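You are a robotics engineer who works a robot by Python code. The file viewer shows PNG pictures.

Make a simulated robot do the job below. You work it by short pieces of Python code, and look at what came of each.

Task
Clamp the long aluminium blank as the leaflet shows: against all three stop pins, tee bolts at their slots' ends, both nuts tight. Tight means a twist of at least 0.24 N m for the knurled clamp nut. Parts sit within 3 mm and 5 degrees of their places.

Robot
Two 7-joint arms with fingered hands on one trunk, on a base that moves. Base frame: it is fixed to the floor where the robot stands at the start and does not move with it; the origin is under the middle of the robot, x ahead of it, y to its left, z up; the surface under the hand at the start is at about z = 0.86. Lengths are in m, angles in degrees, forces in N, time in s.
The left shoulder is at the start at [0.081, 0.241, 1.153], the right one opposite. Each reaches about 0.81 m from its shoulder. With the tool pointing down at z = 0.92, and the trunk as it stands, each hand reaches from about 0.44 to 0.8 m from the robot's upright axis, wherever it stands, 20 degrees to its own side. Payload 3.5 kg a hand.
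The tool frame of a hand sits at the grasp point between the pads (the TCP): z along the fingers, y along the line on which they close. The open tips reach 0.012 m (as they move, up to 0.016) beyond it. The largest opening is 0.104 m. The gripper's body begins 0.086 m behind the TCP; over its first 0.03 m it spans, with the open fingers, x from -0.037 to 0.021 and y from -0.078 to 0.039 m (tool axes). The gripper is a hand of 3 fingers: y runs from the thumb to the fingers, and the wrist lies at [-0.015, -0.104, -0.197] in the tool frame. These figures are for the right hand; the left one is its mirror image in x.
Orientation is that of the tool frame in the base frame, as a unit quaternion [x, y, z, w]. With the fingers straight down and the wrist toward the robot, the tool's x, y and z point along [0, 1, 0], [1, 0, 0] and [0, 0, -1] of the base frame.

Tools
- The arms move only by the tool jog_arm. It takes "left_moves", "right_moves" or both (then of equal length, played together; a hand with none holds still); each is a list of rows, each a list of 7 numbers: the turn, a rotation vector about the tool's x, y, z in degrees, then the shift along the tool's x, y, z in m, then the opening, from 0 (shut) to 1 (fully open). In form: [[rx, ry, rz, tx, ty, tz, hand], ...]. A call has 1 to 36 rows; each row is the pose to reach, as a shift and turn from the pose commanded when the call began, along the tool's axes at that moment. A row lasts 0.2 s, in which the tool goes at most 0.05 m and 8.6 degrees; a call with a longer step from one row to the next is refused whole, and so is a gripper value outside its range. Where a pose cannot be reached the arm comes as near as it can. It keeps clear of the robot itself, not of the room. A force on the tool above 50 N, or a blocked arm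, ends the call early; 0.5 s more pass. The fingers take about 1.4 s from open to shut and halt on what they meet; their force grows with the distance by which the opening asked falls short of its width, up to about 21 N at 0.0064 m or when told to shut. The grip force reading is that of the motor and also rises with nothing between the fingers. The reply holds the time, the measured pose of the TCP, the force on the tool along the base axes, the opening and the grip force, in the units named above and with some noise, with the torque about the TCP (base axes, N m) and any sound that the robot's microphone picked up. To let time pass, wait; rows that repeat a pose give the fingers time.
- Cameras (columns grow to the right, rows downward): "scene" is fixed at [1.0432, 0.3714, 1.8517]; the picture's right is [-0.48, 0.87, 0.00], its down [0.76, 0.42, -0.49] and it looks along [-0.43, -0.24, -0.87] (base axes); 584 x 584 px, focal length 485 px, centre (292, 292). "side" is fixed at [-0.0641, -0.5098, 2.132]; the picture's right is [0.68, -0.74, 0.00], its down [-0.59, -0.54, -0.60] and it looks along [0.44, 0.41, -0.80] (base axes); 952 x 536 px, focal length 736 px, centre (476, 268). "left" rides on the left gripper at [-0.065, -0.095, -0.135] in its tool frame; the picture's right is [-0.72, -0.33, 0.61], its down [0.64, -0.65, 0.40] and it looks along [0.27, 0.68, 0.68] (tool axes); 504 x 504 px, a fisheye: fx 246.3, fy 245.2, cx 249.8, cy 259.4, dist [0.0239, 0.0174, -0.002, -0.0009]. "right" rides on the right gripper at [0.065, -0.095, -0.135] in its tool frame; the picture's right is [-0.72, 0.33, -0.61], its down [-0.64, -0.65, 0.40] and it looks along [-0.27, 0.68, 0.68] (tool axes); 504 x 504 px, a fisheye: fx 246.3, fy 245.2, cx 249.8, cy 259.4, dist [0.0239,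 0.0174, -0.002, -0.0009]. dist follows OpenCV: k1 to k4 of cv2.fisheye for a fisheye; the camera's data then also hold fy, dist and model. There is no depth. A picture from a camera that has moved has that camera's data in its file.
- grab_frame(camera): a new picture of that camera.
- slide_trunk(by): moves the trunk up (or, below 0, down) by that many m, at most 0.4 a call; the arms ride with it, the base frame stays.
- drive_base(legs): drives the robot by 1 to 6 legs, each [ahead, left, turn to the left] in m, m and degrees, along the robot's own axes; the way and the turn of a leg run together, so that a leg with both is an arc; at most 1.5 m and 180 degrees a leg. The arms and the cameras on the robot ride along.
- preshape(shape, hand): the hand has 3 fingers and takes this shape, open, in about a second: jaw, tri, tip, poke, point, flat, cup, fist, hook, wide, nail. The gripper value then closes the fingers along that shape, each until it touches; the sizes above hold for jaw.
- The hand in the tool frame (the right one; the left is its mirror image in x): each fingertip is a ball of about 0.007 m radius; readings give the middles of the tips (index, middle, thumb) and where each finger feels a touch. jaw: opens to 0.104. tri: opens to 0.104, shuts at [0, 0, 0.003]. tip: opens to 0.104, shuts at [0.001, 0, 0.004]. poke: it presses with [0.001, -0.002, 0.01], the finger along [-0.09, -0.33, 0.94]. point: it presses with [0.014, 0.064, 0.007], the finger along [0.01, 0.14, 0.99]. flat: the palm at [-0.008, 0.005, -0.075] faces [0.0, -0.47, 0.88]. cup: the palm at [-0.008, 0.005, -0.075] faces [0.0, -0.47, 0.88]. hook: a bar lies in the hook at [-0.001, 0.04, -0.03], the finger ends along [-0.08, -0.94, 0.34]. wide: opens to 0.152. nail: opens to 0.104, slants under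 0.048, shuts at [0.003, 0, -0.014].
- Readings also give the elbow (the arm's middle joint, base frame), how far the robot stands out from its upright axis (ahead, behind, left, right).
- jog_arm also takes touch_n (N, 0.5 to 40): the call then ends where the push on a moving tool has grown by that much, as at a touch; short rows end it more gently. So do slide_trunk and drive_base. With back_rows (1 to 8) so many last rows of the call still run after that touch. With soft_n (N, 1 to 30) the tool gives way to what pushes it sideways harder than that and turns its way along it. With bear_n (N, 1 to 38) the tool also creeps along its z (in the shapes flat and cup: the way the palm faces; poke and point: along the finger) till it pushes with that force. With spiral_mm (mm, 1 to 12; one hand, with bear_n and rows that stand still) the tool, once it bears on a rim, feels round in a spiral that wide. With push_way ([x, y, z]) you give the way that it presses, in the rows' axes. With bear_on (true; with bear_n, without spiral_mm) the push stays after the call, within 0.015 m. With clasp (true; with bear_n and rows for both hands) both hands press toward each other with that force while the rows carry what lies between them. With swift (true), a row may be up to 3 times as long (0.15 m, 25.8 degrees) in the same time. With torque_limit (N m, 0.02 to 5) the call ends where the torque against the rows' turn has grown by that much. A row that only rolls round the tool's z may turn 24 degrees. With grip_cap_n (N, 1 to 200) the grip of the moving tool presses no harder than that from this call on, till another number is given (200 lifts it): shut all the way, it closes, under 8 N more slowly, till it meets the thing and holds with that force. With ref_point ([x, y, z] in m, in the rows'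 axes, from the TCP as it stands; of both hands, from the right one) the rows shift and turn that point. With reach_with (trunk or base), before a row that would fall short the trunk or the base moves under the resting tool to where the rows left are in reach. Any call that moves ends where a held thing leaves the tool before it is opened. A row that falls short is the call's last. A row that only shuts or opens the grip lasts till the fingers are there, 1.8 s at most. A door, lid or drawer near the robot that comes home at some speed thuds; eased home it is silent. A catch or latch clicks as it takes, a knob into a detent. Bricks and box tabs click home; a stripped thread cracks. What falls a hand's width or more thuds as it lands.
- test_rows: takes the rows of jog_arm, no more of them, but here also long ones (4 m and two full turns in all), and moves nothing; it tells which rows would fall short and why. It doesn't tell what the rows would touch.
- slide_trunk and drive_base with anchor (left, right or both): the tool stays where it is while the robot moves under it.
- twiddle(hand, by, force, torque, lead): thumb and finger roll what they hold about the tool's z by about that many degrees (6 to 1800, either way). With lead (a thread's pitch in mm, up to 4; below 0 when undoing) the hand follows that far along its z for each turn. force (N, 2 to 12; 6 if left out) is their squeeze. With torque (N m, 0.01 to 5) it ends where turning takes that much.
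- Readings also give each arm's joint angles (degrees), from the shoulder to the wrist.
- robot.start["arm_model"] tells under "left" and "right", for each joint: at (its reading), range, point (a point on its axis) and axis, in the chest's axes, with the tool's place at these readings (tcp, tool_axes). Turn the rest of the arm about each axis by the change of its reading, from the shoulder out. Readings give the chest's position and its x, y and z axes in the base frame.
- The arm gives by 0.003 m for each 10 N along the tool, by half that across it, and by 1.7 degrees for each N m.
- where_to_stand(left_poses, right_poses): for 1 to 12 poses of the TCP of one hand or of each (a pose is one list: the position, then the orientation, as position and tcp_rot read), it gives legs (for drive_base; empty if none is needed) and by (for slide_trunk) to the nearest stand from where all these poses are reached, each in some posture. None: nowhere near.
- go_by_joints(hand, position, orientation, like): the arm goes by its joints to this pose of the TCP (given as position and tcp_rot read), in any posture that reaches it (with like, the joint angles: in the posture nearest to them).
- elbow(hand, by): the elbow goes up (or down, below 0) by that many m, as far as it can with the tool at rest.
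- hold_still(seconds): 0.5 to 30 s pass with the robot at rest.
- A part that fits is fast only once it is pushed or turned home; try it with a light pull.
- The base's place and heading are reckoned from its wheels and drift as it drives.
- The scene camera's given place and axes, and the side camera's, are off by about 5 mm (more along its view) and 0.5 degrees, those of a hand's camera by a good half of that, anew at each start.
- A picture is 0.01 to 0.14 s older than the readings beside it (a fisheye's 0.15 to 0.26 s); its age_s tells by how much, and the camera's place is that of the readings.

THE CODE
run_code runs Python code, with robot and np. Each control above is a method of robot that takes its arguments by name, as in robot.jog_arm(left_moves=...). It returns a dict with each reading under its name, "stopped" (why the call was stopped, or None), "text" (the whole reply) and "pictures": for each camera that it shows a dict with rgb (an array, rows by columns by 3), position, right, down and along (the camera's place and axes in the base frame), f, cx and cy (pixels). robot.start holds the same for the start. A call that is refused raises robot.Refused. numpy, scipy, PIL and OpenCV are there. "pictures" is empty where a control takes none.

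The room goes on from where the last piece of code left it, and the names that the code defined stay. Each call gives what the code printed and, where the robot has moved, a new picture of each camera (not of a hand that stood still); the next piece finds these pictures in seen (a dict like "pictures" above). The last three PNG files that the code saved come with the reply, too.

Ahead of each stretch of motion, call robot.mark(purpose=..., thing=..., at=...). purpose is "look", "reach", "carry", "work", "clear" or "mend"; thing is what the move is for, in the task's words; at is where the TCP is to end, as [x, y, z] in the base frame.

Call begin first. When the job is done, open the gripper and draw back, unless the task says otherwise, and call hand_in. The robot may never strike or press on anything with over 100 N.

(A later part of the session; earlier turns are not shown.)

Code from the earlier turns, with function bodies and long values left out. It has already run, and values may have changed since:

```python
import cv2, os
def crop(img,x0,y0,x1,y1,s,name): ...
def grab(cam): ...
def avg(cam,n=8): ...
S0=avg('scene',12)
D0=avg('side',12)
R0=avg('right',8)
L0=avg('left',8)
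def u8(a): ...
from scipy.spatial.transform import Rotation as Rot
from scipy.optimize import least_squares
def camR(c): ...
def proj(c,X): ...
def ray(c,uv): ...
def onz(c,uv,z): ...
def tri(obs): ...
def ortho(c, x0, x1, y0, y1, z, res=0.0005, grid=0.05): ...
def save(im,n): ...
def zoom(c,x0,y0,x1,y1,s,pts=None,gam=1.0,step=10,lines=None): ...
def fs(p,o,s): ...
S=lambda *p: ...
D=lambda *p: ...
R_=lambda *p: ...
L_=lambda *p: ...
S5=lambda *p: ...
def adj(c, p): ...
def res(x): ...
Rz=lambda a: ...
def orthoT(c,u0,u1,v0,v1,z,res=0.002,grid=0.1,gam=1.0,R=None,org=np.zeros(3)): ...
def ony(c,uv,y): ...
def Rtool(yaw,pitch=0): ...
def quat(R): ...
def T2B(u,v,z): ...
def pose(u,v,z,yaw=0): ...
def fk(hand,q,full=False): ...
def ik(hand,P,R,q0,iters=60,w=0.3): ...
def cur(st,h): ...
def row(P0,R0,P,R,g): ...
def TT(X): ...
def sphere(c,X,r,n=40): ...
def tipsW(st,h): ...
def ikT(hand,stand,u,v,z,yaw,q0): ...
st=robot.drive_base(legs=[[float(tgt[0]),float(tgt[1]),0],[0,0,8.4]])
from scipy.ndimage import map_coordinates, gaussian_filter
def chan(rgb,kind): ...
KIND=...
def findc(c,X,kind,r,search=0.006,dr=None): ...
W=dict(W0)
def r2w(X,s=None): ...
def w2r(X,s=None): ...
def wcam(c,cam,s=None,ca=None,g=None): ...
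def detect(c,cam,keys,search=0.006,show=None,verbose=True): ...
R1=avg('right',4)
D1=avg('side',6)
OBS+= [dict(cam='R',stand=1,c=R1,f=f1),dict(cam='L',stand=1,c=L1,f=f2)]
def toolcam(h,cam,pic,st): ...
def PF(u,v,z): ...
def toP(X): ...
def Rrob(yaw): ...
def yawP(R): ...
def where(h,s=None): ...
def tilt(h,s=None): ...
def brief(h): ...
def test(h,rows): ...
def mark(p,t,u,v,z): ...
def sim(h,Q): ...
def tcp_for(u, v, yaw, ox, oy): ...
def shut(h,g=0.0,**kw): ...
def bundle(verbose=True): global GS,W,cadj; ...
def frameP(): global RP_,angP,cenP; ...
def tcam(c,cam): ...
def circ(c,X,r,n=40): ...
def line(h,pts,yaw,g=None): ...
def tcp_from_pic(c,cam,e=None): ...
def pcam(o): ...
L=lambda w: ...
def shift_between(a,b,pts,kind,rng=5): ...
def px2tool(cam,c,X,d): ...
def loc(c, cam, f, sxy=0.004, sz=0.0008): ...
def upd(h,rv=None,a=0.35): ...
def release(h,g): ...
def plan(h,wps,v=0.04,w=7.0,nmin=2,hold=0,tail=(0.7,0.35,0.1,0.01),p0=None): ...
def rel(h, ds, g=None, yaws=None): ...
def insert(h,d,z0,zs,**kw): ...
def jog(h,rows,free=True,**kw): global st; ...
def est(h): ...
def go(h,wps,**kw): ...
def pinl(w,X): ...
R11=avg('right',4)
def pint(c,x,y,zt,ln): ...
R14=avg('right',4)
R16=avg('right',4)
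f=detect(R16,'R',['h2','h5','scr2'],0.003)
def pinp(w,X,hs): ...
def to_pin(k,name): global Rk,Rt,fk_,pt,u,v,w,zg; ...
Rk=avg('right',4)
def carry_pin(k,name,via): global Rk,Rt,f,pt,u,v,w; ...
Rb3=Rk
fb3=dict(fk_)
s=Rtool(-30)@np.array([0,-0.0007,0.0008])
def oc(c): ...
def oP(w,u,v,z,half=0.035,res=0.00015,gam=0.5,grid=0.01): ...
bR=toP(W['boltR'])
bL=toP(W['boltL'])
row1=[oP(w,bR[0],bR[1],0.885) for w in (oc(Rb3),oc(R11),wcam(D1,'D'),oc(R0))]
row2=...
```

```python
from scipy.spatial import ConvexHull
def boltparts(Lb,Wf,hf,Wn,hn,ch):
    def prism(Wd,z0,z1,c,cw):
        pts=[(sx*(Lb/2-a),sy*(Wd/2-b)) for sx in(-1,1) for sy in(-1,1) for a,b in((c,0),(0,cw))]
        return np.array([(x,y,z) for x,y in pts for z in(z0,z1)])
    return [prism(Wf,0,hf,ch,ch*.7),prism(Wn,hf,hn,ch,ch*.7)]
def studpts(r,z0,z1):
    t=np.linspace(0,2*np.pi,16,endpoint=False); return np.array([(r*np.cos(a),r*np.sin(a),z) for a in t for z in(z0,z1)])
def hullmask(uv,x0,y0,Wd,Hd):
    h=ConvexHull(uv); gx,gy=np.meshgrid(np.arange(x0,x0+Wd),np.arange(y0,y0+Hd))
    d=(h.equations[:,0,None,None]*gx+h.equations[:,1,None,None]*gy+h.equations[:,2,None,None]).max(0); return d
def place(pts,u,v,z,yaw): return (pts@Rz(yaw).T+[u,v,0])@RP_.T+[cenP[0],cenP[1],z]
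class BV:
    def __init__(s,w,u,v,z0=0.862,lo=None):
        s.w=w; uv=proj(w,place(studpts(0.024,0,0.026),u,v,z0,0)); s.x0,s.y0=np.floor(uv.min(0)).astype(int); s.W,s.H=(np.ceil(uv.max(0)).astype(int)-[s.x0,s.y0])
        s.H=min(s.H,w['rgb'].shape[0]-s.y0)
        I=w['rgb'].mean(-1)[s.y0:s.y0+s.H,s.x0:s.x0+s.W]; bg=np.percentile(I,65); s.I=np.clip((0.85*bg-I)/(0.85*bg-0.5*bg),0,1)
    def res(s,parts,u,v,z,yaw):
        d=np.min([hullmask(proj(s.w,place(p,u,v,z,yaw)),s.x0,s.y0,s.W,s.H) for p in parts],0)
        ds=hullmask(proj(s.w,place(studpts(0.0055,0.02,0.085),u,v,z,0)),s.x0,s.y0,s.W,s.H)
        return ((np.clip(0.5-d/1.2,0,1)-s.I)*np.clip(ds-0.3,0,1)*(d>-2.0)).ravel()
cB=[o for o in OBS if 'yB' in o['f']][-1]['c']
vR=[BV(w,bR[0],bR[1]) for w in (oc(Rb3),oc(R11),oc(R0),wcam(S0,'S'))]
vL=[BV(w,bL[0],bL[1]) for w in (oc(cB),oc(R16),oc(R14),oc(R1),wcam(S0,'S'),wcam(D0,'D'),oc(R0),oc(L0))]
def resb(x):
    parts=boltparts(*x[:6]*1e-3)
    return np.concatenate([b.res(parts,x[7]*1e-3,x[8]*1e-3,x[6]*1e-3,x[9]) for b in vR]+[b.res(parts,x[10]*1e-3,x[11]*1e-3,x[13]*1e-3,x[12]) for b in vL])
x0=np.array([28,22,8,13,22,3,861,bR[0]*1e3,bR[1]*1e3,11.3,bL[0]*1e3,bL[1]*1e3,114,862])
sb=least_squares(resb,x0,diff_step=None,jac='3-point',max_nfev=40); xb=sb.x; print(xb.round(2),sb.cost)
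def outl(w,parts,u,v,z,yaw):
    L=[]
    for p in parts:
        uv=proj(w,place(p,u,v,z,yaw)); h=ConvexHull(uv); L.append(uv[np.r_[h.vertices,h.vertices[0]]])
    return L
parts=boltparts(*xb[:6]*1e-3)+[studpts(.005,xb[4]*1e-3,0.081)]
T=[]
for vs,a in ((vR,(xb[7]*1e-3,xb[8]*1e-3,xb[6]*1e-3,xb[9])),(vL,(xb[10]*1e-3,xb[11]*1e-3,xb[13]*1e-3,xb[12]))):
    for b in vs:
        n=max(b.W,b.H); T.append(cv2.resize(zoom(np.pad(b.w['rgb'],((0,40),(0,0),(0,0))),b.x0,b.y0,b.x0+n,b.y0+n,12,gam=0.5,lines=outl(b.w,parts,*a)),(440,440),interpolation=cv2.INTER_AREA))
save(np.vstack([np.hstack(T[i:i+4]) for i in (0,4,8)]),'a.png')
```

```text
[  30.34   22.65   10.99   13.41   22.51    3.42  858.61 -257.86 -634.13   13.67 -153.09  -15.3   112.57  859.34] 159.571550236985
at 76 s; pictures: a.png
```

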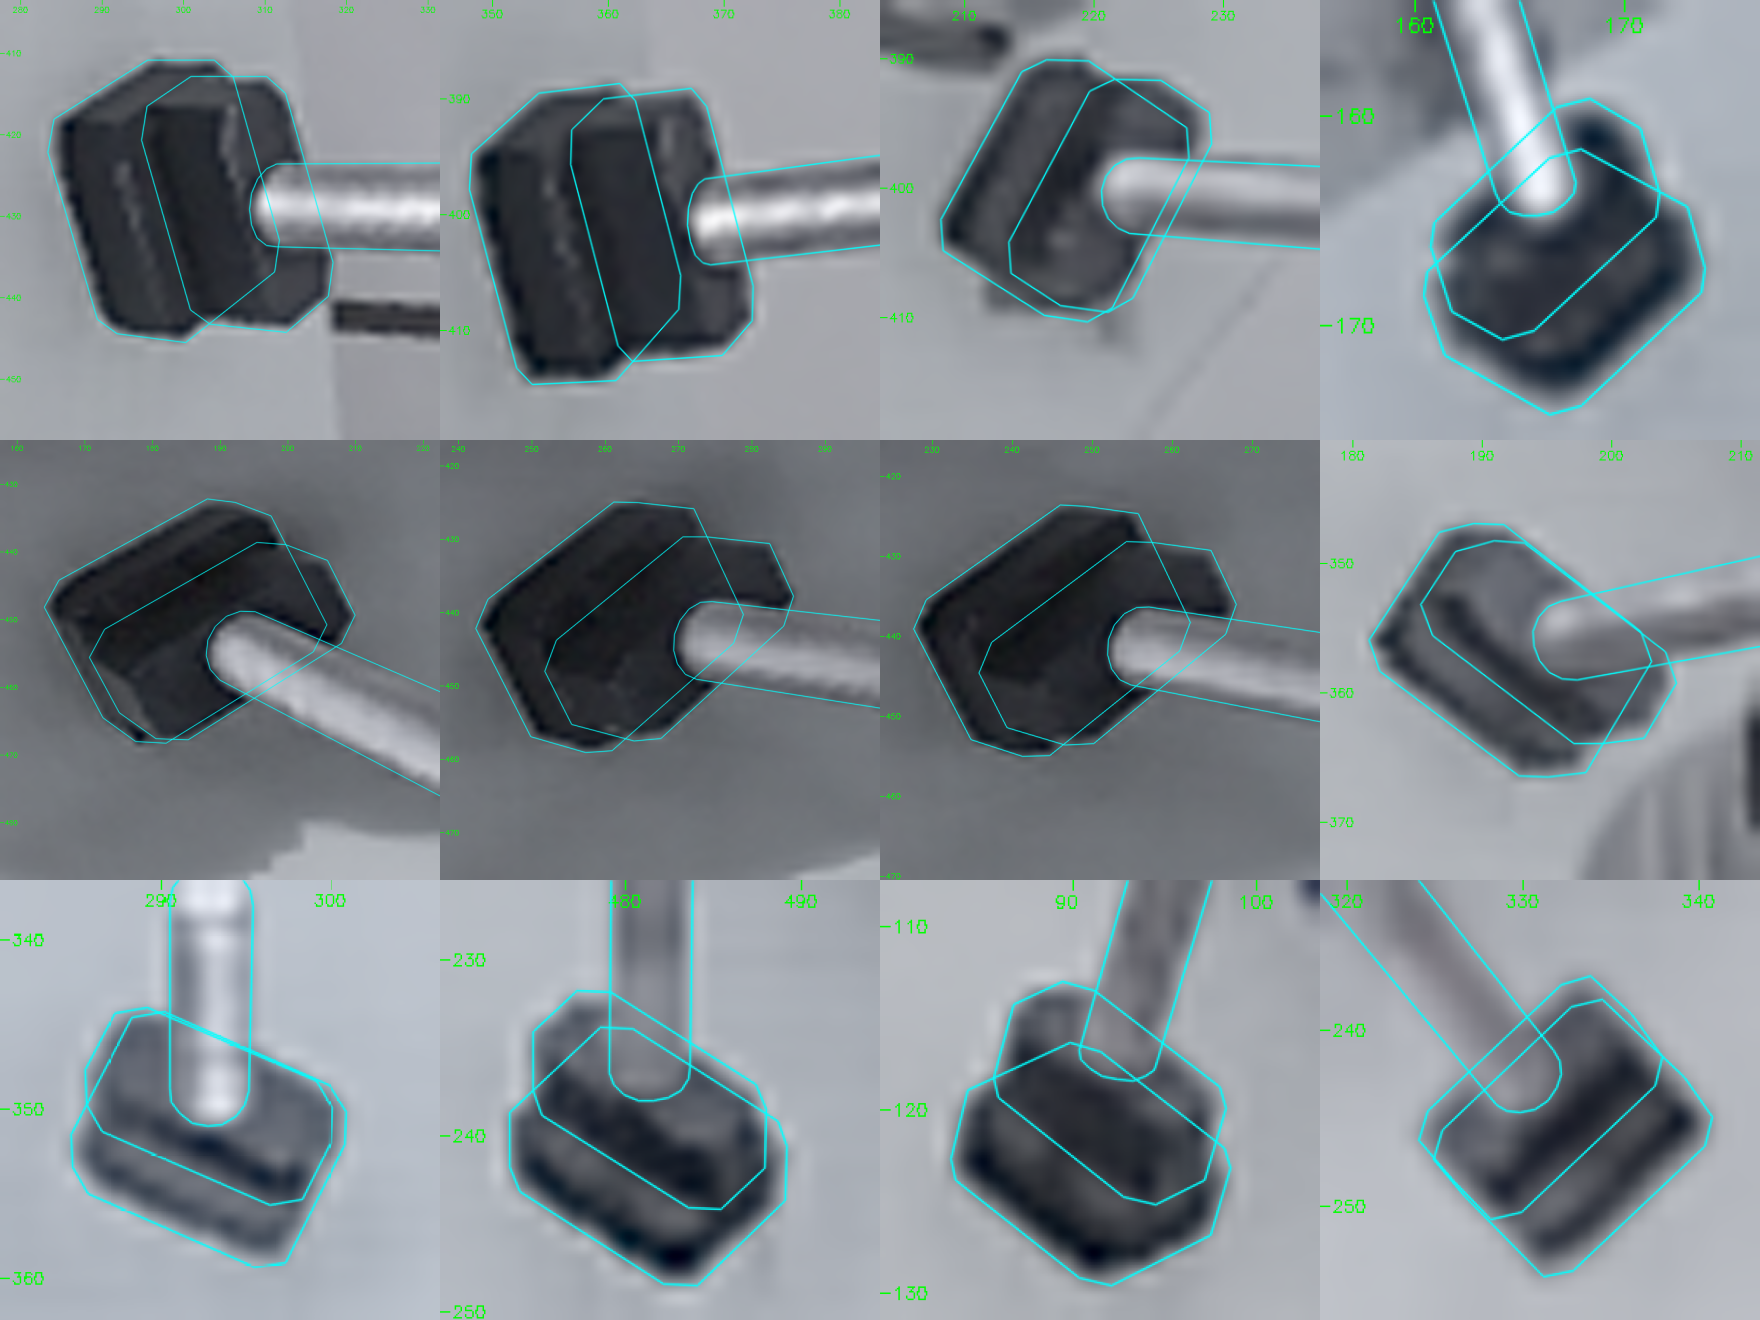

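```python
bRp=np.array([xb[7],xb[8]])*1e-3; aR=12.5; yR=-4.0
u,v=tcp_for(bRp[0],bRp[1],yR,-0.0024,0.0)
pg=est('right')
wps=[(pg[0],pg[1],0.942,-30,.24),(-0.04,-0.10,0.968,-30,.24),(-0.105,-0.21,0.972,-29,.26),(-0.19,-0.48,0.975,-16,.28),(u,v,0.958,yR,.28),(u,v,0.906,yR,.28)]
rows,Q=plan('right',wps,p0=pg,tail=(0.7,0.45,0.25,0.1,0.01),hold=2); test('right',rows); sim('right',Q[::2])
print('entry'); sim('right',np.array([(-0.05,-0.12,0.99,-16.5,0),(0.03,-0.09,0.99,-16.5,0),(0.105,-0.084,0.98,-16.5,0),(0.105,-0.084,0.92,-16.5,0),(0,-0.084,0.92,-16.5,0)]))
```

```text
25 rows: every row is in reach
[ 88.  57. -76.  98.  47. -98.  93.] 0.0 elb [-0.222 -0.26   1.114] wr [-0.089 -0.015  1.132] 0.423
[  90.   67.  -75.  112.   52. -103.   95.] 0.0 elb [-0.246 -0.306  1.13 ] wr [-0.131 -0.053  1.164] 0.372
[ 89.  83. -74. 125.  55. -99.  94.] 0.0 elb [-0.301 -0.366  1.143] wr [-0.176 -0.117  1.168] 0.319
[ 87. 101. -73. 132.  57. -90.  87.] 0.0 elb [-0.379 -0.412  1.162] wr [-0.21  -0.189  1.17 ] 0.29
[ 86. 117. -75. 132.  61. -75.  74.] 0.0 elb [-0.462 -0.432  1.183] wr [-0.237 -0.267  1.171] 0.291
[ 86. 130. -79. 125.  68. -60.  55.] 0.0 elb [-0.526 -0.43   1.194] wr [-0.26  -0.349  1.172] 0.32
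[ 87. 137. -83. 113.  81. -51.  29.] 0.0 elb [-0.562 -0.424  1.195] wr [-0.283 -0.431  1.172] 0.367
[ 92. 139. -86.  99.  96. -51.   0.] 0.0 elb [-0.577 -0.422  1.18 ] wr [-0.312 -0.513  1.171] 0.422
[ 99. 137. -87.  79. 106. -59. -28.] 0.0 elb [-0.568 -0.426  1.152] wr [-0.345 -0.594  1.166] 0.486
[106. 133. -90.  63. 109. -64. -44.] 0.0 elb [-0.548 -0.43   1.127] wr [-0.363 -0.639  1.135] 0.524
[111. 133. -94.  63. 107. -62. -45.] 0.0 elb [-0.547 -0.429  1.111] wr [-0.363 -0.639  1.108] 0.525
[112. 133. -94.  63. 106. -62. -45.] 0.0 elb [-0.547 -0.428  1.107] wr [-0.363 -0.639  1.103] 0.525
entry
[ 90.  78. -71. 119.  56. -94.  80.] 0.0 elb [-0.283 -0.349  1.141] wr [-0.154 -0.105  1.187] 0.343
[ 92.  65. -72.  98.  52. -91.  72.] 0.0 elb [-0.239 -0.295  1.134] wr [-0.074 -0.075  1.187] 0.426
[ 93.  54. -73.  73.  50. -82.  61.] 0.0 elb [-0.213 -0.244  1.132] wr [ 0.001 -0.069  1.177] 0.5
[ 87.  54. -75.  73.  48. -75.  65.] 0.0 elb [-0.216 -0.246  1.11 ] wr [ 0.001 -0.069  1.117] 0.5
[ 83.  68. -75. 106.  47. -86.  82.] 0.0 elb [-0.249 -0.308  1.114] wr [-0.104 -0.069  1.117] 0.396
at 76 s; pictures: scene, side
```

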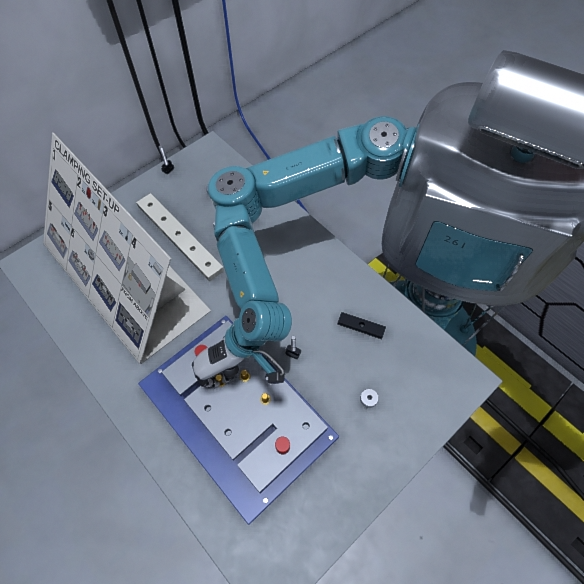

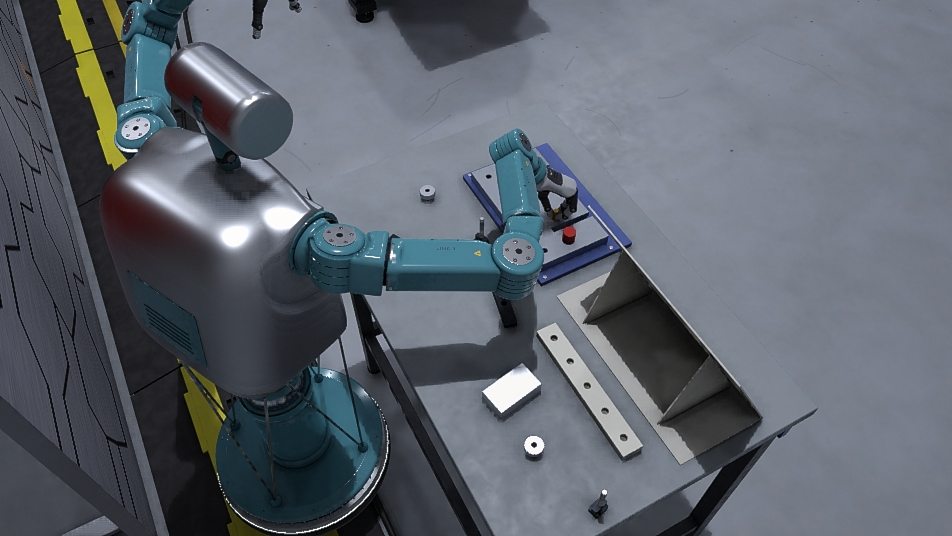

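```python
mark('clear','third stop pin',pg[0],pg[1],0.945)
release('right',0.22)
mark('reach','right tee bolt',u,v,0.906)
pg=est('right')
go('right',[(pg[0],pg[1],0.944,-30,.22),(-0.04,-0.10,0.968,-30,.24),(-0.105,-0.21,0.974,-29,.26),(-0.19,-0.48,0.982,-16,.28),(u,v,0.966,yR,.28),(u,v,0.906,yR,.28)],tail=(0.7,0.45,0.25,0.1,0.01),hold=2)
print(u,v)
Rk=avg('right',4); w=wcam(Rk,'R')
a=(xb[7]*1e-3,xb[8]*1e-3,xb[6]*1e-3,aR)
save(zoom(Rk,180,260,310,360,9,gam=0.6,lines=outl(w,parts,*a)),'a.png')
f=detect(Rk,'R',['rk2','rk3','rk4','nutR'],0.003,'b.png')
```

```text
t 77.7 right at [  9.7 -54.4 917.4] yaw -29.9 tilt [-0.09 -0.07] F [-0.4 -0.4 -0.2] M [-0.03, -0.01, 0.03] w 0.0208 gf 0.1 stop None q [85.2, 57.2, -75.8, 98.2, 45.3, -96.4, 94.0] elb [-0.223 -0.26   1.104]
   > left_mean force: [-0.11, -0.12, -0.02]
   > right_mean force: [0.11, 0.06, 0.55]
   > right joints allow a turn about the tool's z of: [90.0, -150.0]
   est [  9.5 -54.1 917.4] -30.0
25 rows: every row is in reach
t 82.8 right at [-257.5 -631.   903.9] yaw -3.9 tilt [-0.09  0.07] F [0.6 0.3 0.2] M [0.01, 0.01, 0.02] w 0.0268 gf 0.2 stop None q [112.3, 133.2, -94.7, 62.4, 106.0, -62.2, -45.6] elb [-0.546 -0.429  1.109]
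   > left_mean force: [-0.2, -0.34, 0.36]
   > right_mean force: [-0.08, -0.07, -0.18]
   > right joints allow a turn about the tool's z of: [160.0, -30.0]
   est [-257.6 -631.4  904.8] -4.0
-0.25768974232839376 -0.631737582749306
rk2 [2.1423 2.0953] 7.9 [78.3 85.7]
rk3 [2.1577 2.2061] 7.6 [114.5 112.9]
rk4 [1.7172 1.6352] 7.4 [155.6 144.6]
nutR [1.0872 1.0003] 8.3 [ 33.8 236.2]
at 83 s; pictures: scene, right, side, a.png, b.png
```

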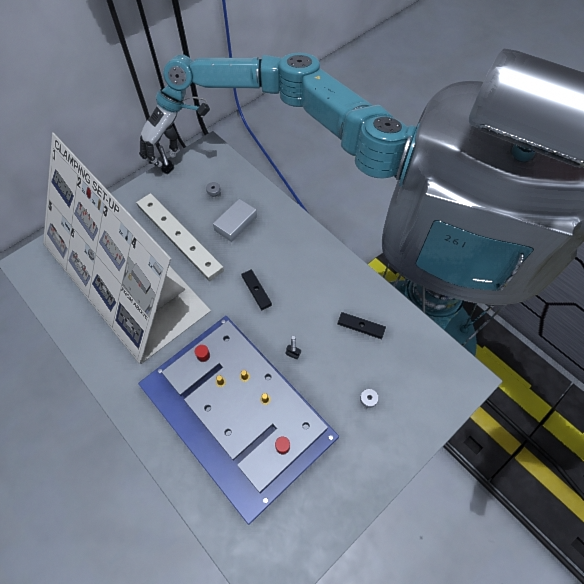

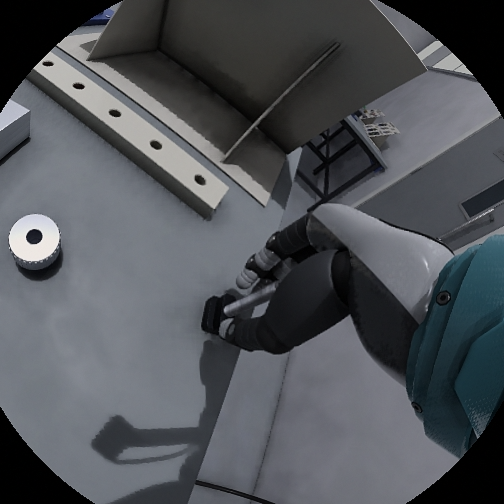

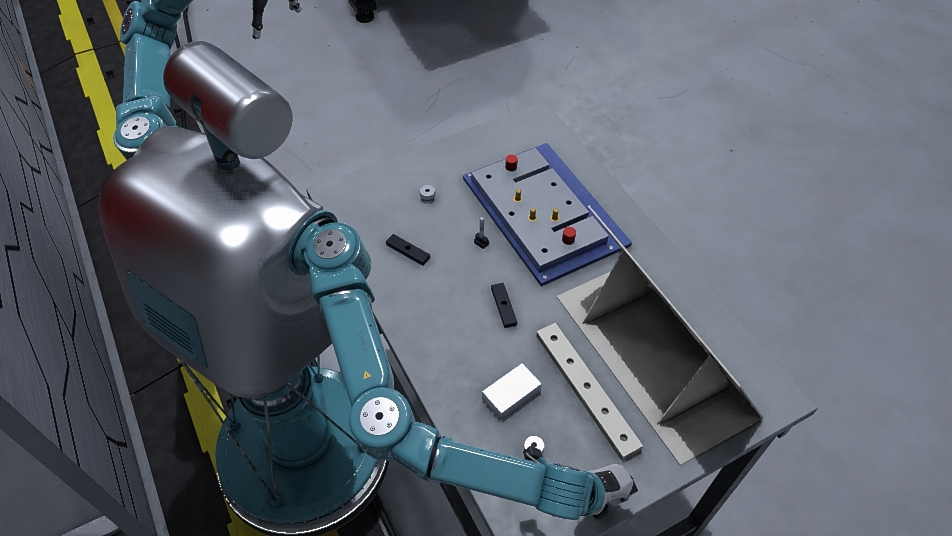

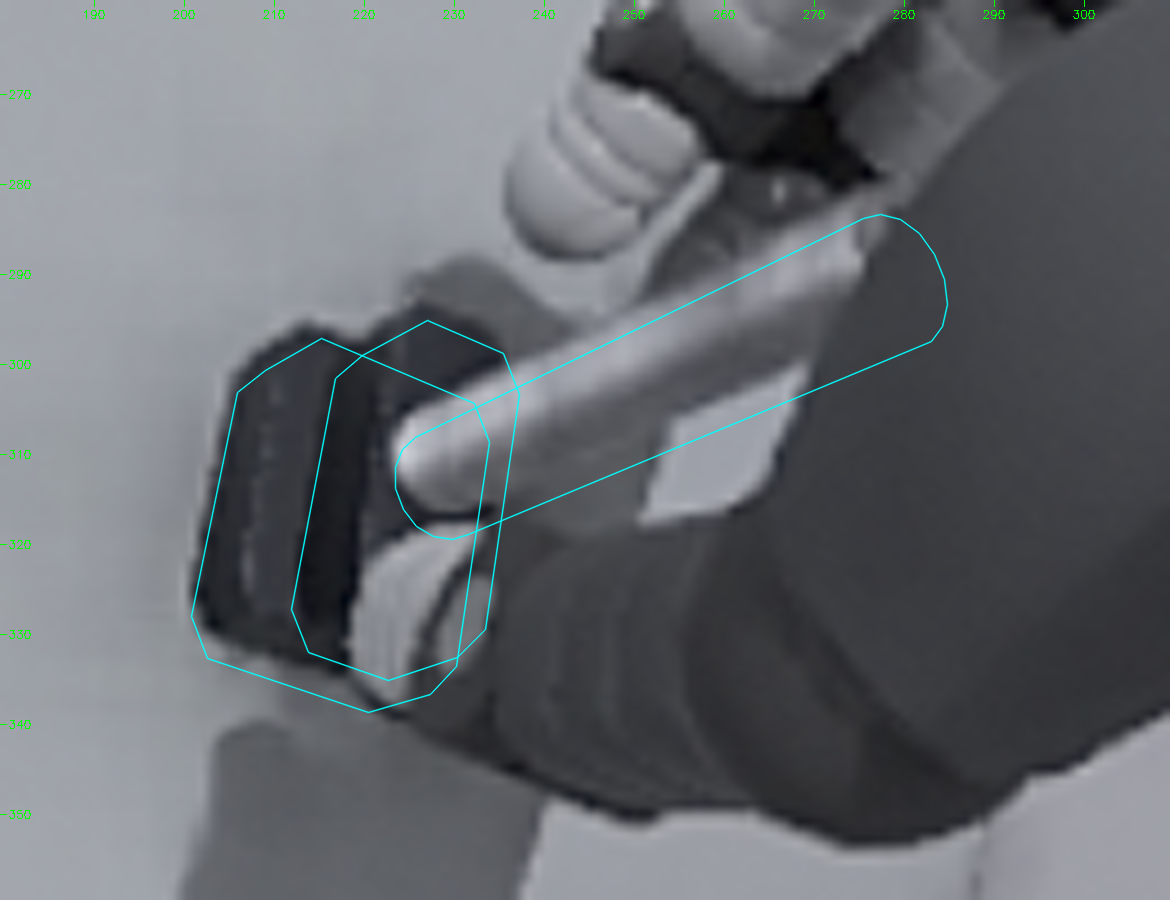

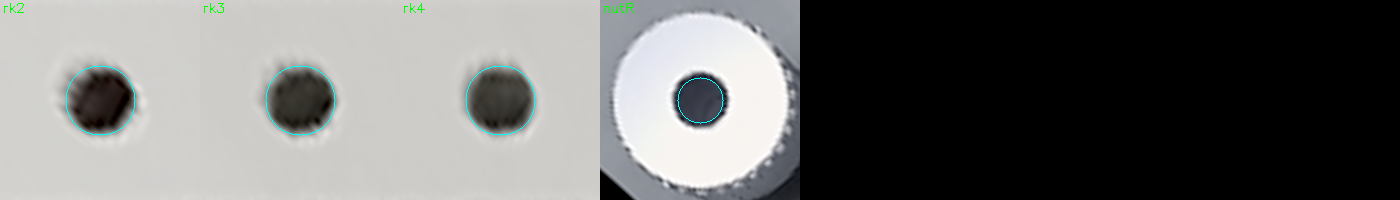

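```python
OBS.append(dict(cam='R',stand=1,c=Rk,f=f)); Rb5=Rk
pt,Rt,w=loc(Rk,'R',f); print(pt)
tc=tcam(Rk,'R')
for zt in (0.021,0.023,0.025): print(zt,onz(tc,(229.0,311.3),zt))
print(proj(tc,np.array([[-.0024,0,.023],[-.0024,0,0.003],[-.0024,0,-.03]])))
# direction of the flange's lower edge
a=onz(tc,(201.3,326),0.045); b=onz(tc,(205.3,301.5),0.045); print(np.degrees(np.arctan2((b-a)[0],(b-a)[1])))
# centre line of the stud
print(onz(tc,(265,294.8),-0.02),onz(tc,(265,294.8),-0.023))
```

```text
loc shift mm [-0.8 -0.8 -0.5] res 0.32
[-0.2583 -0.6324  0.9041]
0.021 [-0.0012 -0.0001  0.021 ]
0.023 [-0.0021  0.0012  0.023 ]
0.025 [-0.0029  0.0025  0.025 ]
[[228.7649 312.7048]
 [243.518  306.1404]
 [273.6768 292.3593]]
19.08472928455753
[-0.0028  0.0023 -0.02  ] [-0.001  -0.0003 -0.023 ]
at 83 s; pictures: none, as the robot has not moved
```

```python
s=Rtool(yR)@np.array([0.0002,0.001,0])
jog('right',rel('right',[s,s],g=[0.24,0]),grip_cap_n=8); print(st['right_fingertips'])
Rk=avg('right',4); Rb6=Rk
def toolbolt(x,y,zb,yaw,rx=0,ry=0):
    # bolt pose in the tool frame: its bottom centre at (x,y,zb); yaw: long axis from tool y toward tool x
    R=Rot.from_rotvec(np.radians([rx,ry,0])).as_matrix()@np.array([[0,1,0],[1,0,0],[0,0,-1.]])@Rz(yaw)
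    return [p@R.T+[x,y,zb] for p in parts]
def hulls(c,PP):
    L=[]
    for p in PP:
        uv=proj(c,p); h=ConvexHull(uv); L.append(uv[np.r_[h.vertices,h.vertices[0]]])
    return L
save(np.hstack([zoom(Rb5,190,270,290,350,9,gam=0.6,lines=hulls(tc,toolbolt(-.002,.0012,.0455,16.5))),zoom(Rk,190,270,290,350,9,gam=0.6,lines=hulls(tc,toolbolt(-.0022,.0002,.0455,16.5)))]),'a.png')
```

```text
t 84.3 right at [-256.6 -631.1  903.9] yaw -3.9 tilt [-0.18  0.14] F [ 0.  -0.4 -0.1] M [-0.01, 0.0, -0.02] w 0.002 gf 5.4 stop None q [112.3, 133.2, -94.8, 62.6, 105.9, -62.1, -45.4] elb [-0.546 -0.429  1.109]
   > right_touch: [[0.0022, 0.0023, 0.0045], [-0.0058, 0.0042, 0.0044], [-0.0031, -0.0053, 0.0026]]
   > right joints allow a turn about the tool's z of: [160.0, -30.0]
   est [-256.6 -631.2  904.6] -4.0
[[0.0063, 0.0047, 0.0038], [-0.011, 0.0075, 0.0041], [0.0004, -0.0101, 0.0031]]
at 84 s; pictures: scene, right, side, a.png
```

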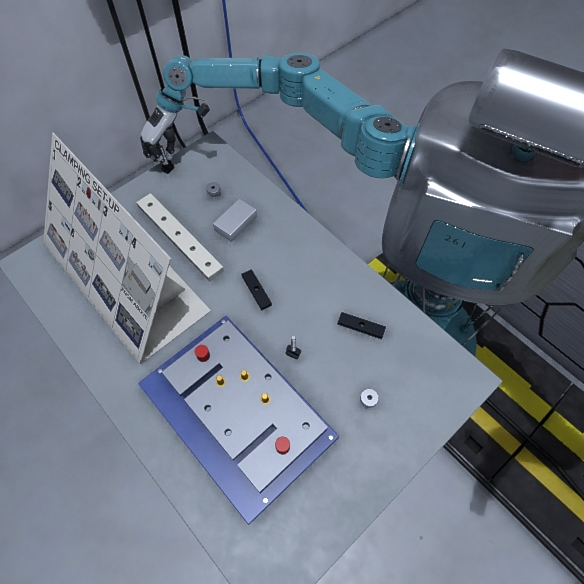

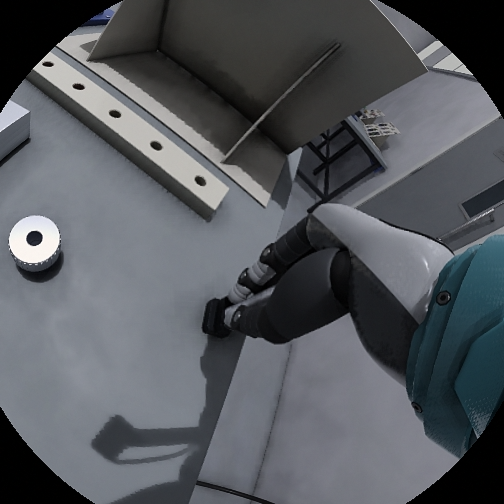

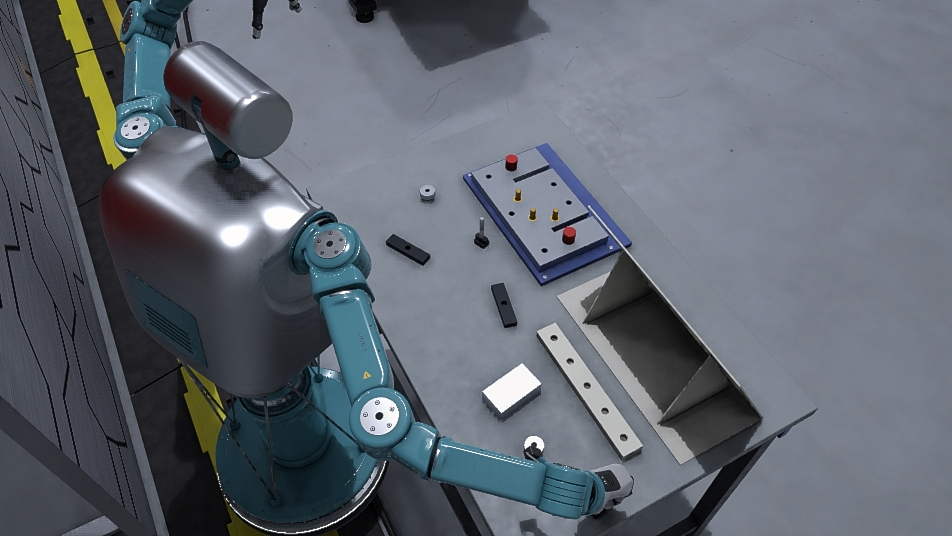

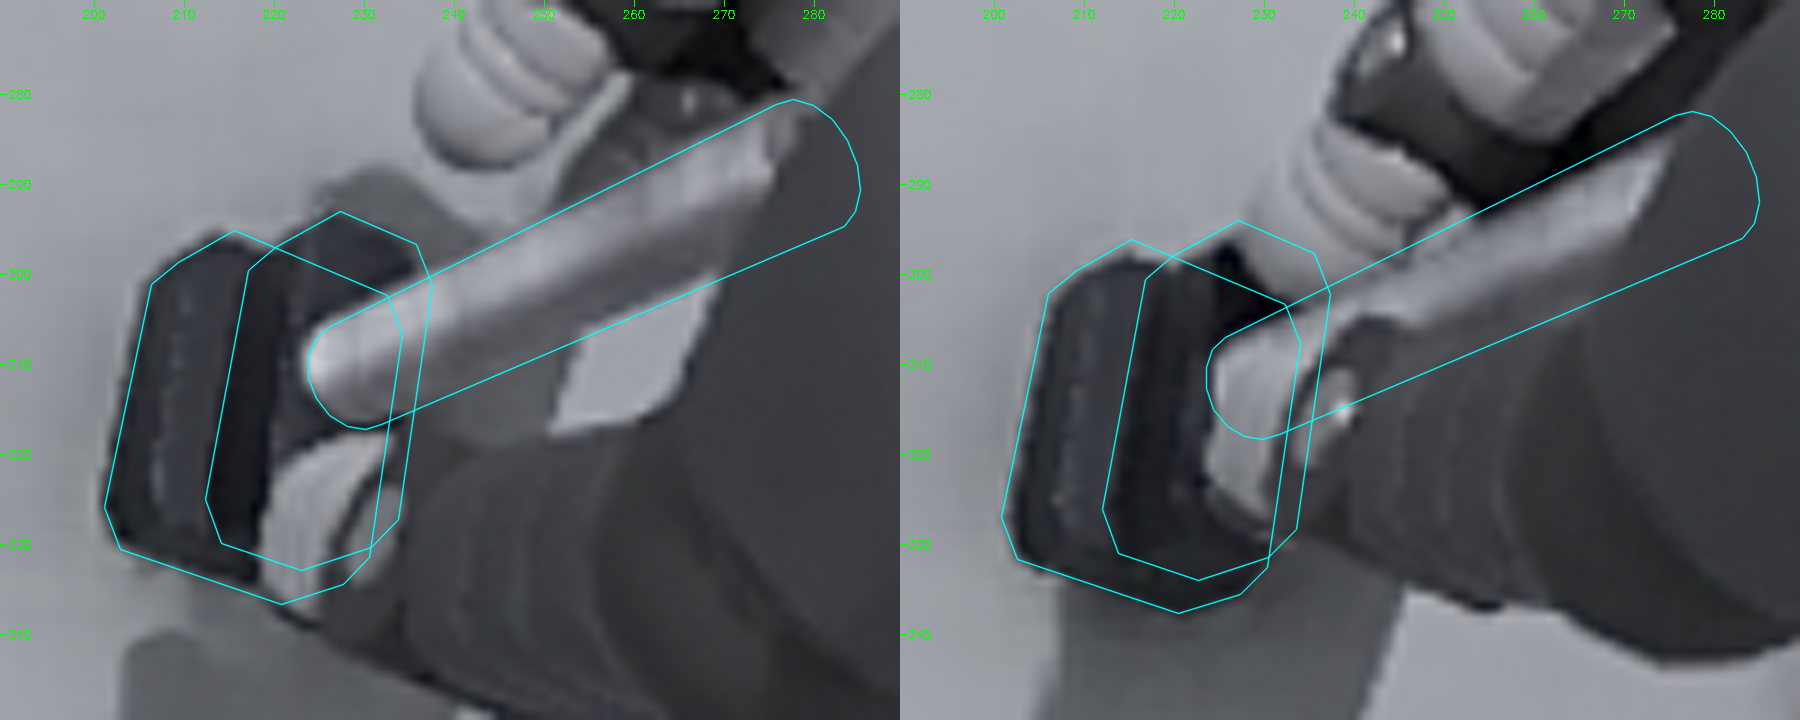

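```python
yP=-17.0
u,v=tcp_for(0.107,-0.084,yP,-0.0028,-0.0008)
mark('carry','right tee bolt',u,v,0.92)
pg=est('right')
r0=rel('right',[(0,0,0.001),(0,0,0.005),(0.001,0.002,0.013)])
rows,Q=plan('right',[(pg[0]+0.02,pg[1]+0.06,0.945,yR-2,0),(-0.165,-0.40,0.965,-17,0),(-0.10,-0.20,0.985,-22,0),(-0.02,-0.095,0.99,-19,0),(0.08,v,0.975,yP,0),(u,v,0.955,yP,0),(u,v,0.932,yP,0)],p0=pg+[0.001,0.002,0.013],hold=2,v=0.036,tail=(0.7,0.45,0.25,0.1,0.01))
base=np.array(r0[-1]); rows=r0+[list(r[:3])+list(np.array(r[3:6])+base[3:6])+[0] for r in rows]
print(Q[-9:])
assert test('right',rows); jog('right',rows,grip_cap_n=8); print(u,v,st['right_fingertips'])
Rk=avg('right',4); Sk=avg('scene',4); Dk=avg('side',4)
f=detect(Rk,'R',['h4','h5','h1','h2'],0.003,'b.png')
save(zoom(Rk,160,260,290,400,8,gam=0.6,lines=hulls(tc,toolbolt(-.0028,-.0008,.0455,17))),'a.png')
```

```text
[[ -0.0159  -0.0939   0.99   -18.8854   0.    ]
 [  0.0183  -0.087    0.9872 -17.974    0.    ]
 [  0.0525  -0.0828   0.9816 -17.2566   0.    ]
 [  0.0863  -0.0816   0.9728 -17.       0.    ]
 [  0.1068  -0.0816   0.9599 -17.       0.    ]
 [  0.1086  -0.0816   0.9446 -17.       0.    ]
 [  0.1086  -0.0816   0.9358 -17.       0.    ]
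 [  0.1086  -0.0816   0.9324 -17.       0.    ]
 [  0.1086  -0.0816   0.932  -17.       0.    ]]
31 rows: every row is in reach
t 90.7 right at [108.7 -81.2 932.7] yaw -17.3 tilt [0.24 0.25] F [-0.2  1.  -1.3] M [-0.01, 0.0, 0.0] w 0.0002 gf 8.5 stop None q [88.2, 53.6, -73.3, 72.4, 48.1, -76.9, 64.6] elb [-0.213 -0.241  1.112]
   > left_mean force: [0.29, -0.22, -0.52]
   > right_mean force: [0.25, 0.29, -1.09]
   > right_touch: [[0.001, 0.002, 0.003], [-0.0065, 0.0052, 0.0047], [-0.0024, -0.0034, 0.0032]]
   > right joints allow a turn about the tool's z of: [50.0, -80.0]
   est [108.7 -81.3 932.4] -17.1
0.10858368457799408 -0.0815562440470817 [[0.0054, 0.0007, 0.0026], [-0.011, 0.0075, 0.0041], [-0.0009, -0.0081, 0.0034]]
h4 [ 2.0006 -2.1743] 3.6 [148.6 352.5]
h5 [2.0868 0.0712] 4.2 [ 55.7 317.5]
h1 [ 0.5468 -2.4013] 0.0 [240.  518.1]
h2 [-1.9061 -1.8573] 0.0 [ 64.4 535.5]
at 91 s; pictures: scene, right, side, b.png, a.png
```

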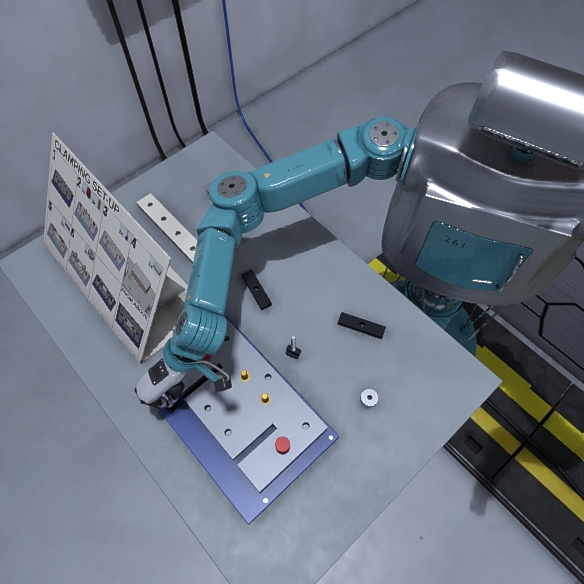

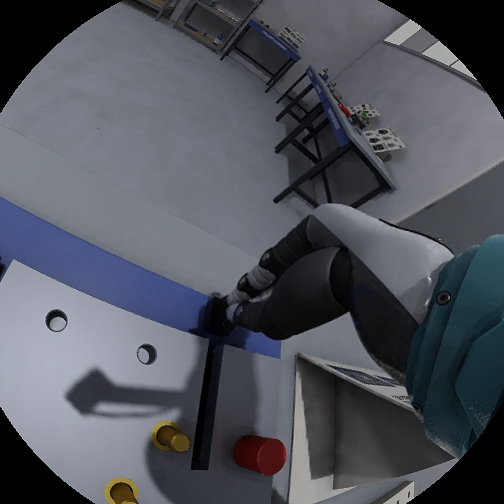

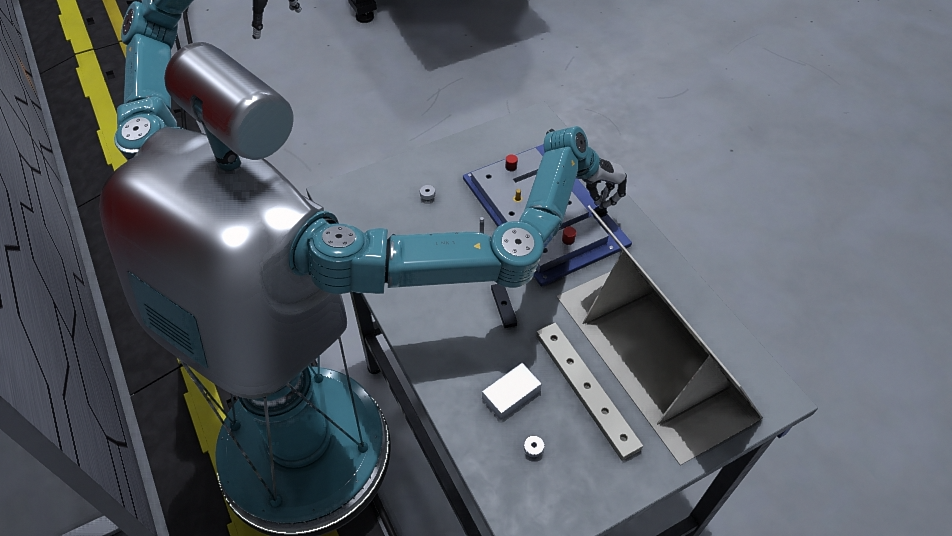

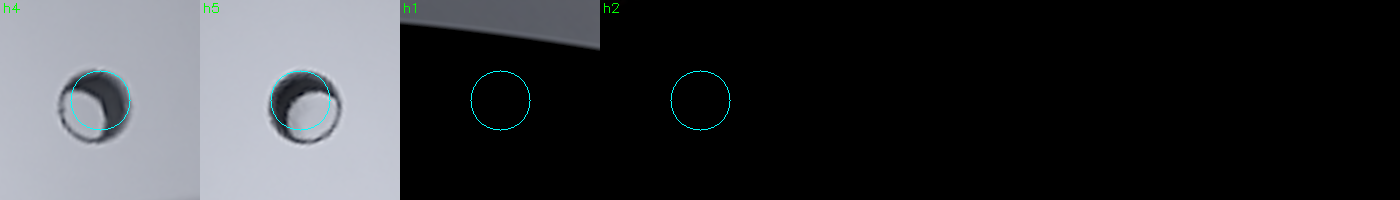

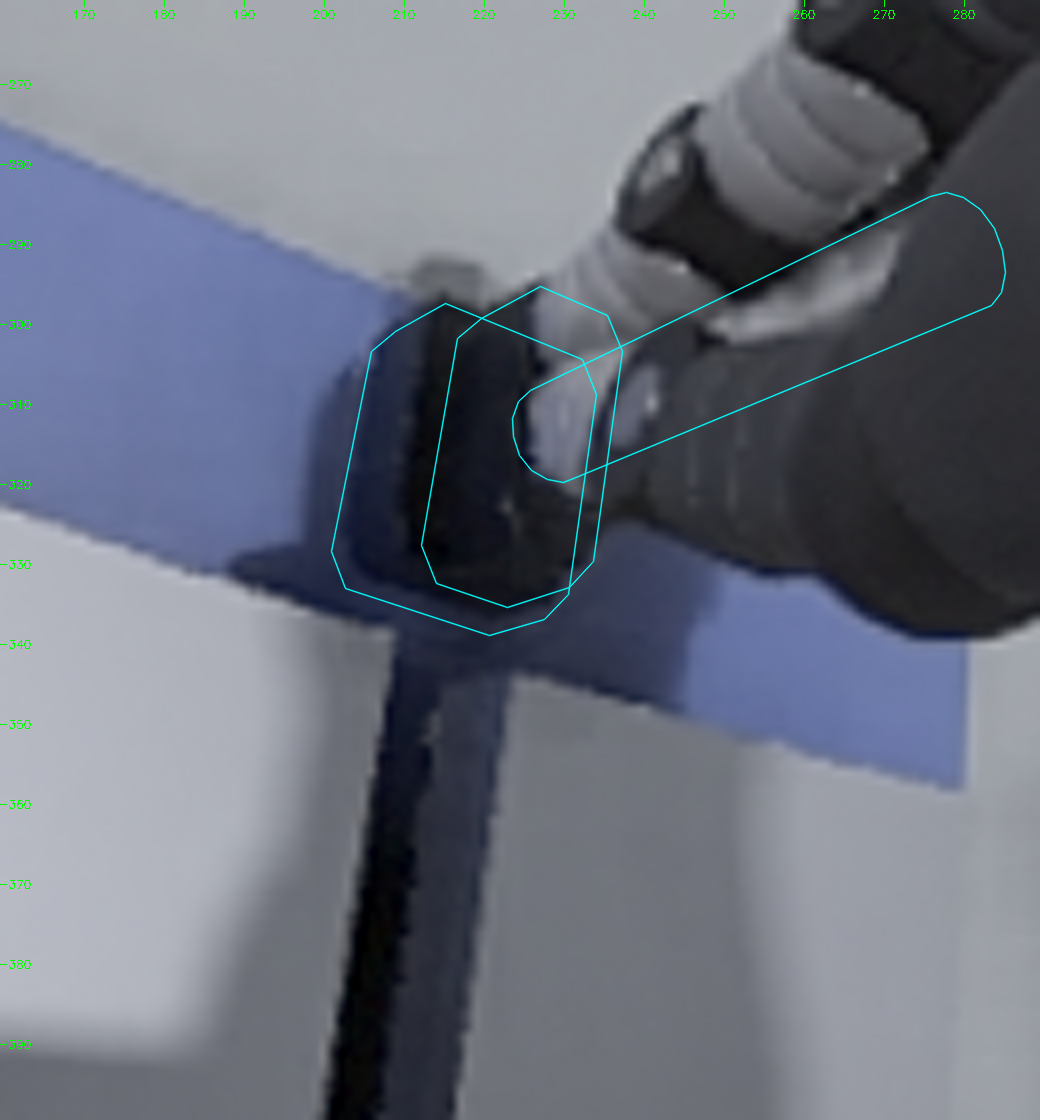

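```python
Rk=avg('right',12); Sk=avg('scene',8); Dk=avg('side',8)
def stretch(c,lo,hi):
    d=dict(c); d['rgb']=np.clip((c['rgb']-lo)/(hi-lo),0,1)*255; return d
ws=wcam(Sk,'S'); wd=wcam(Dk,'D')
a=(0.107,-0.084,0.887,0)
save(np.hstack([zoom(stretch(Rk,0,60),195,280,275,350,10,gam=0.8),cv2.resize(zoom(stretch(Sk,0,160),145,385,185,425,16,gam=0.6,lines=outl(ws,parts,*a)),(560,700-140)).repeat(1,0) if False else np.pad(zoom(stretch(Sk,0,160),147,385,182,425,16,gam=0.6,lines=outl(ws,parts,*a)),((0,60),(0,0),(0,0))),np.pad(zoom(stretch(Dk,0,160),587,180,622,220,16,gam=0.6,lines=outl(wd,parts,*a)),((0,60),(0,0),(0,0)))]),'a.png')
```

```text
at 91 s; pictures: a.png
```

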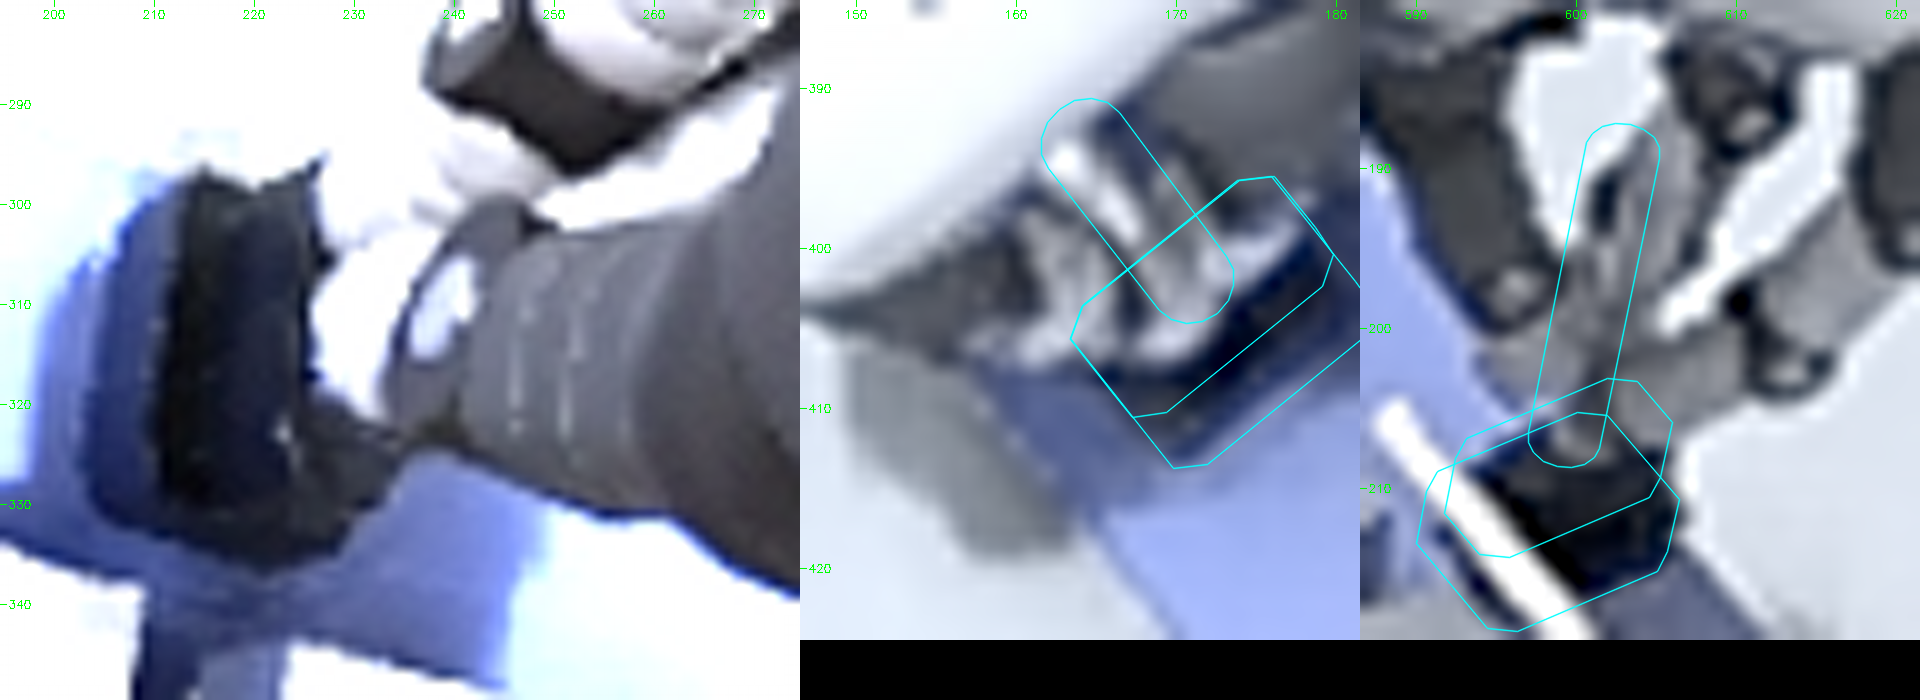

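```python
def edgepts(img,p,q,n=20,half=2.5,sign=1):
    p=np.array(p,float); q=np.array(q,float); d=(q-p)/np.linalg.norm(q-p); nr=np.array([-d[1],d[0]]); out=[]
    ts=np.arange(-half,half+.01,0.1)
    for s in np.linspace(0,1,n):
        c=p+(q-p)*s; P=c+ts[:,None]*nr; pr=map_coordinates(img,[P[:,1],P[:,0]],order=3,mode='nearest'); g=np.gradient(pr)*sign
        if sign==0: g=np.abs(np.gradient(pr))
        i=np.argmax(g); m=slice(max(0,i-8),i+9); wg=np.clip(g[m],0,None)**2; out.append(c+nr*(ts[m]@wg/wg.sum()))
    return np.array(out)
def lineP(w,pts,z):
    X=np.array([toP(onz(w,p,z)) for p in pts]); c=X.mean(0); d=np.linalg.svd(X[:,:2]-c[:2])[2][0]
    if d@(X[-1]-X[0])[:2]<0: d=-d
    return (c*1000).round(2),round(float(np.degrees(np.arctan2(d[1],d[0]))),2),round(float(np.std((X[:,:2]-c[:2])@[-d[1],d[0]])*1000),2)
KIND['h4']=KIND['h5']=KIND['h1']=KIND['h2']=KIND['h3']=('d',0.0072)
f=detect(Rk,'R',['h4','h5','yA','yB'],0.002,'b.png'); pt,Rt,w=loc(Rk,'R',f); print(pt,est('right'))
I=Rk['rgb'].mean(-1); Bc=Rk['rgb'][...,2]; zP=cenP[2]
print('slot L',lineP(w,edgepts(I,(200.3,395),(208,343),sign=0),zP),'slot R',lineP(w,edgepts(I,(216.8,395),(222.8,348),sign=0),zP))
print('mouth',lineP(w,edgepts(I,(165,323.5),(185,330.3),sign=0),zP))
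zb=pt[2]-0.0435
print('flange top edge',lineP(w,edgepts(Bc,(210.2,326),(212.4,302),sign=0,half=1.5),zb+0.009))
print('flange bottom edge',lineP(w,edgepts(Bc,(203,326),(205.3,306),sign=0,half=1.5),zb))
w6=pcam(dict(c=Rb6,cam='R',stand=1)); pt6=tcp_from_pic(Rb6,'R')
print('at pick: bottom edge',lineP(w6,edgepts(Rb6['rgb'].mean(-1),(202,326),(205.7,304),sign=0,half=1.5),pt6[2]-0.0435),pt6)
```

```text
h4 [ 0.5087 -0.7254] 7.4 [146.1 353.9]
h5 [ 0.4466 -1.0102] 8.5 [ 56.2 320.5]
yA [ 0.0836 -1.1855] 4.2 [166.9 435.3]
yB [-0.6134 -0.8404] 5.0 [121.2 493.1]
loc shift mm [-0.3  0.7 -0.9] res 0.54
[ 0.109  -0.0824  0.9323] [ 0.1087 -0.0813  0.9324]
slot L (array([ 61.19, -76.05, 899.54]), 0.19, 0.13) slot R (array([ 62.1 , -89.79, 899.54]), 0.78, 0.21)
mouth (array([ 84.86, -46.65, 899.54]), -90.57, 0.16)
flange top edge (array([106.95, -74.53, 897.78]), 3.63, 0.36)
flange bottom edge (array([106.79, -72.68, 888.78]), 2.55, 0.18)
at pick: bottom edge (array([-260.71, -622.88,  861.01]), 12.89, 0.21) [-0.2568 -0.6321  0.9045]
at 91 s; pictures: b.png
```

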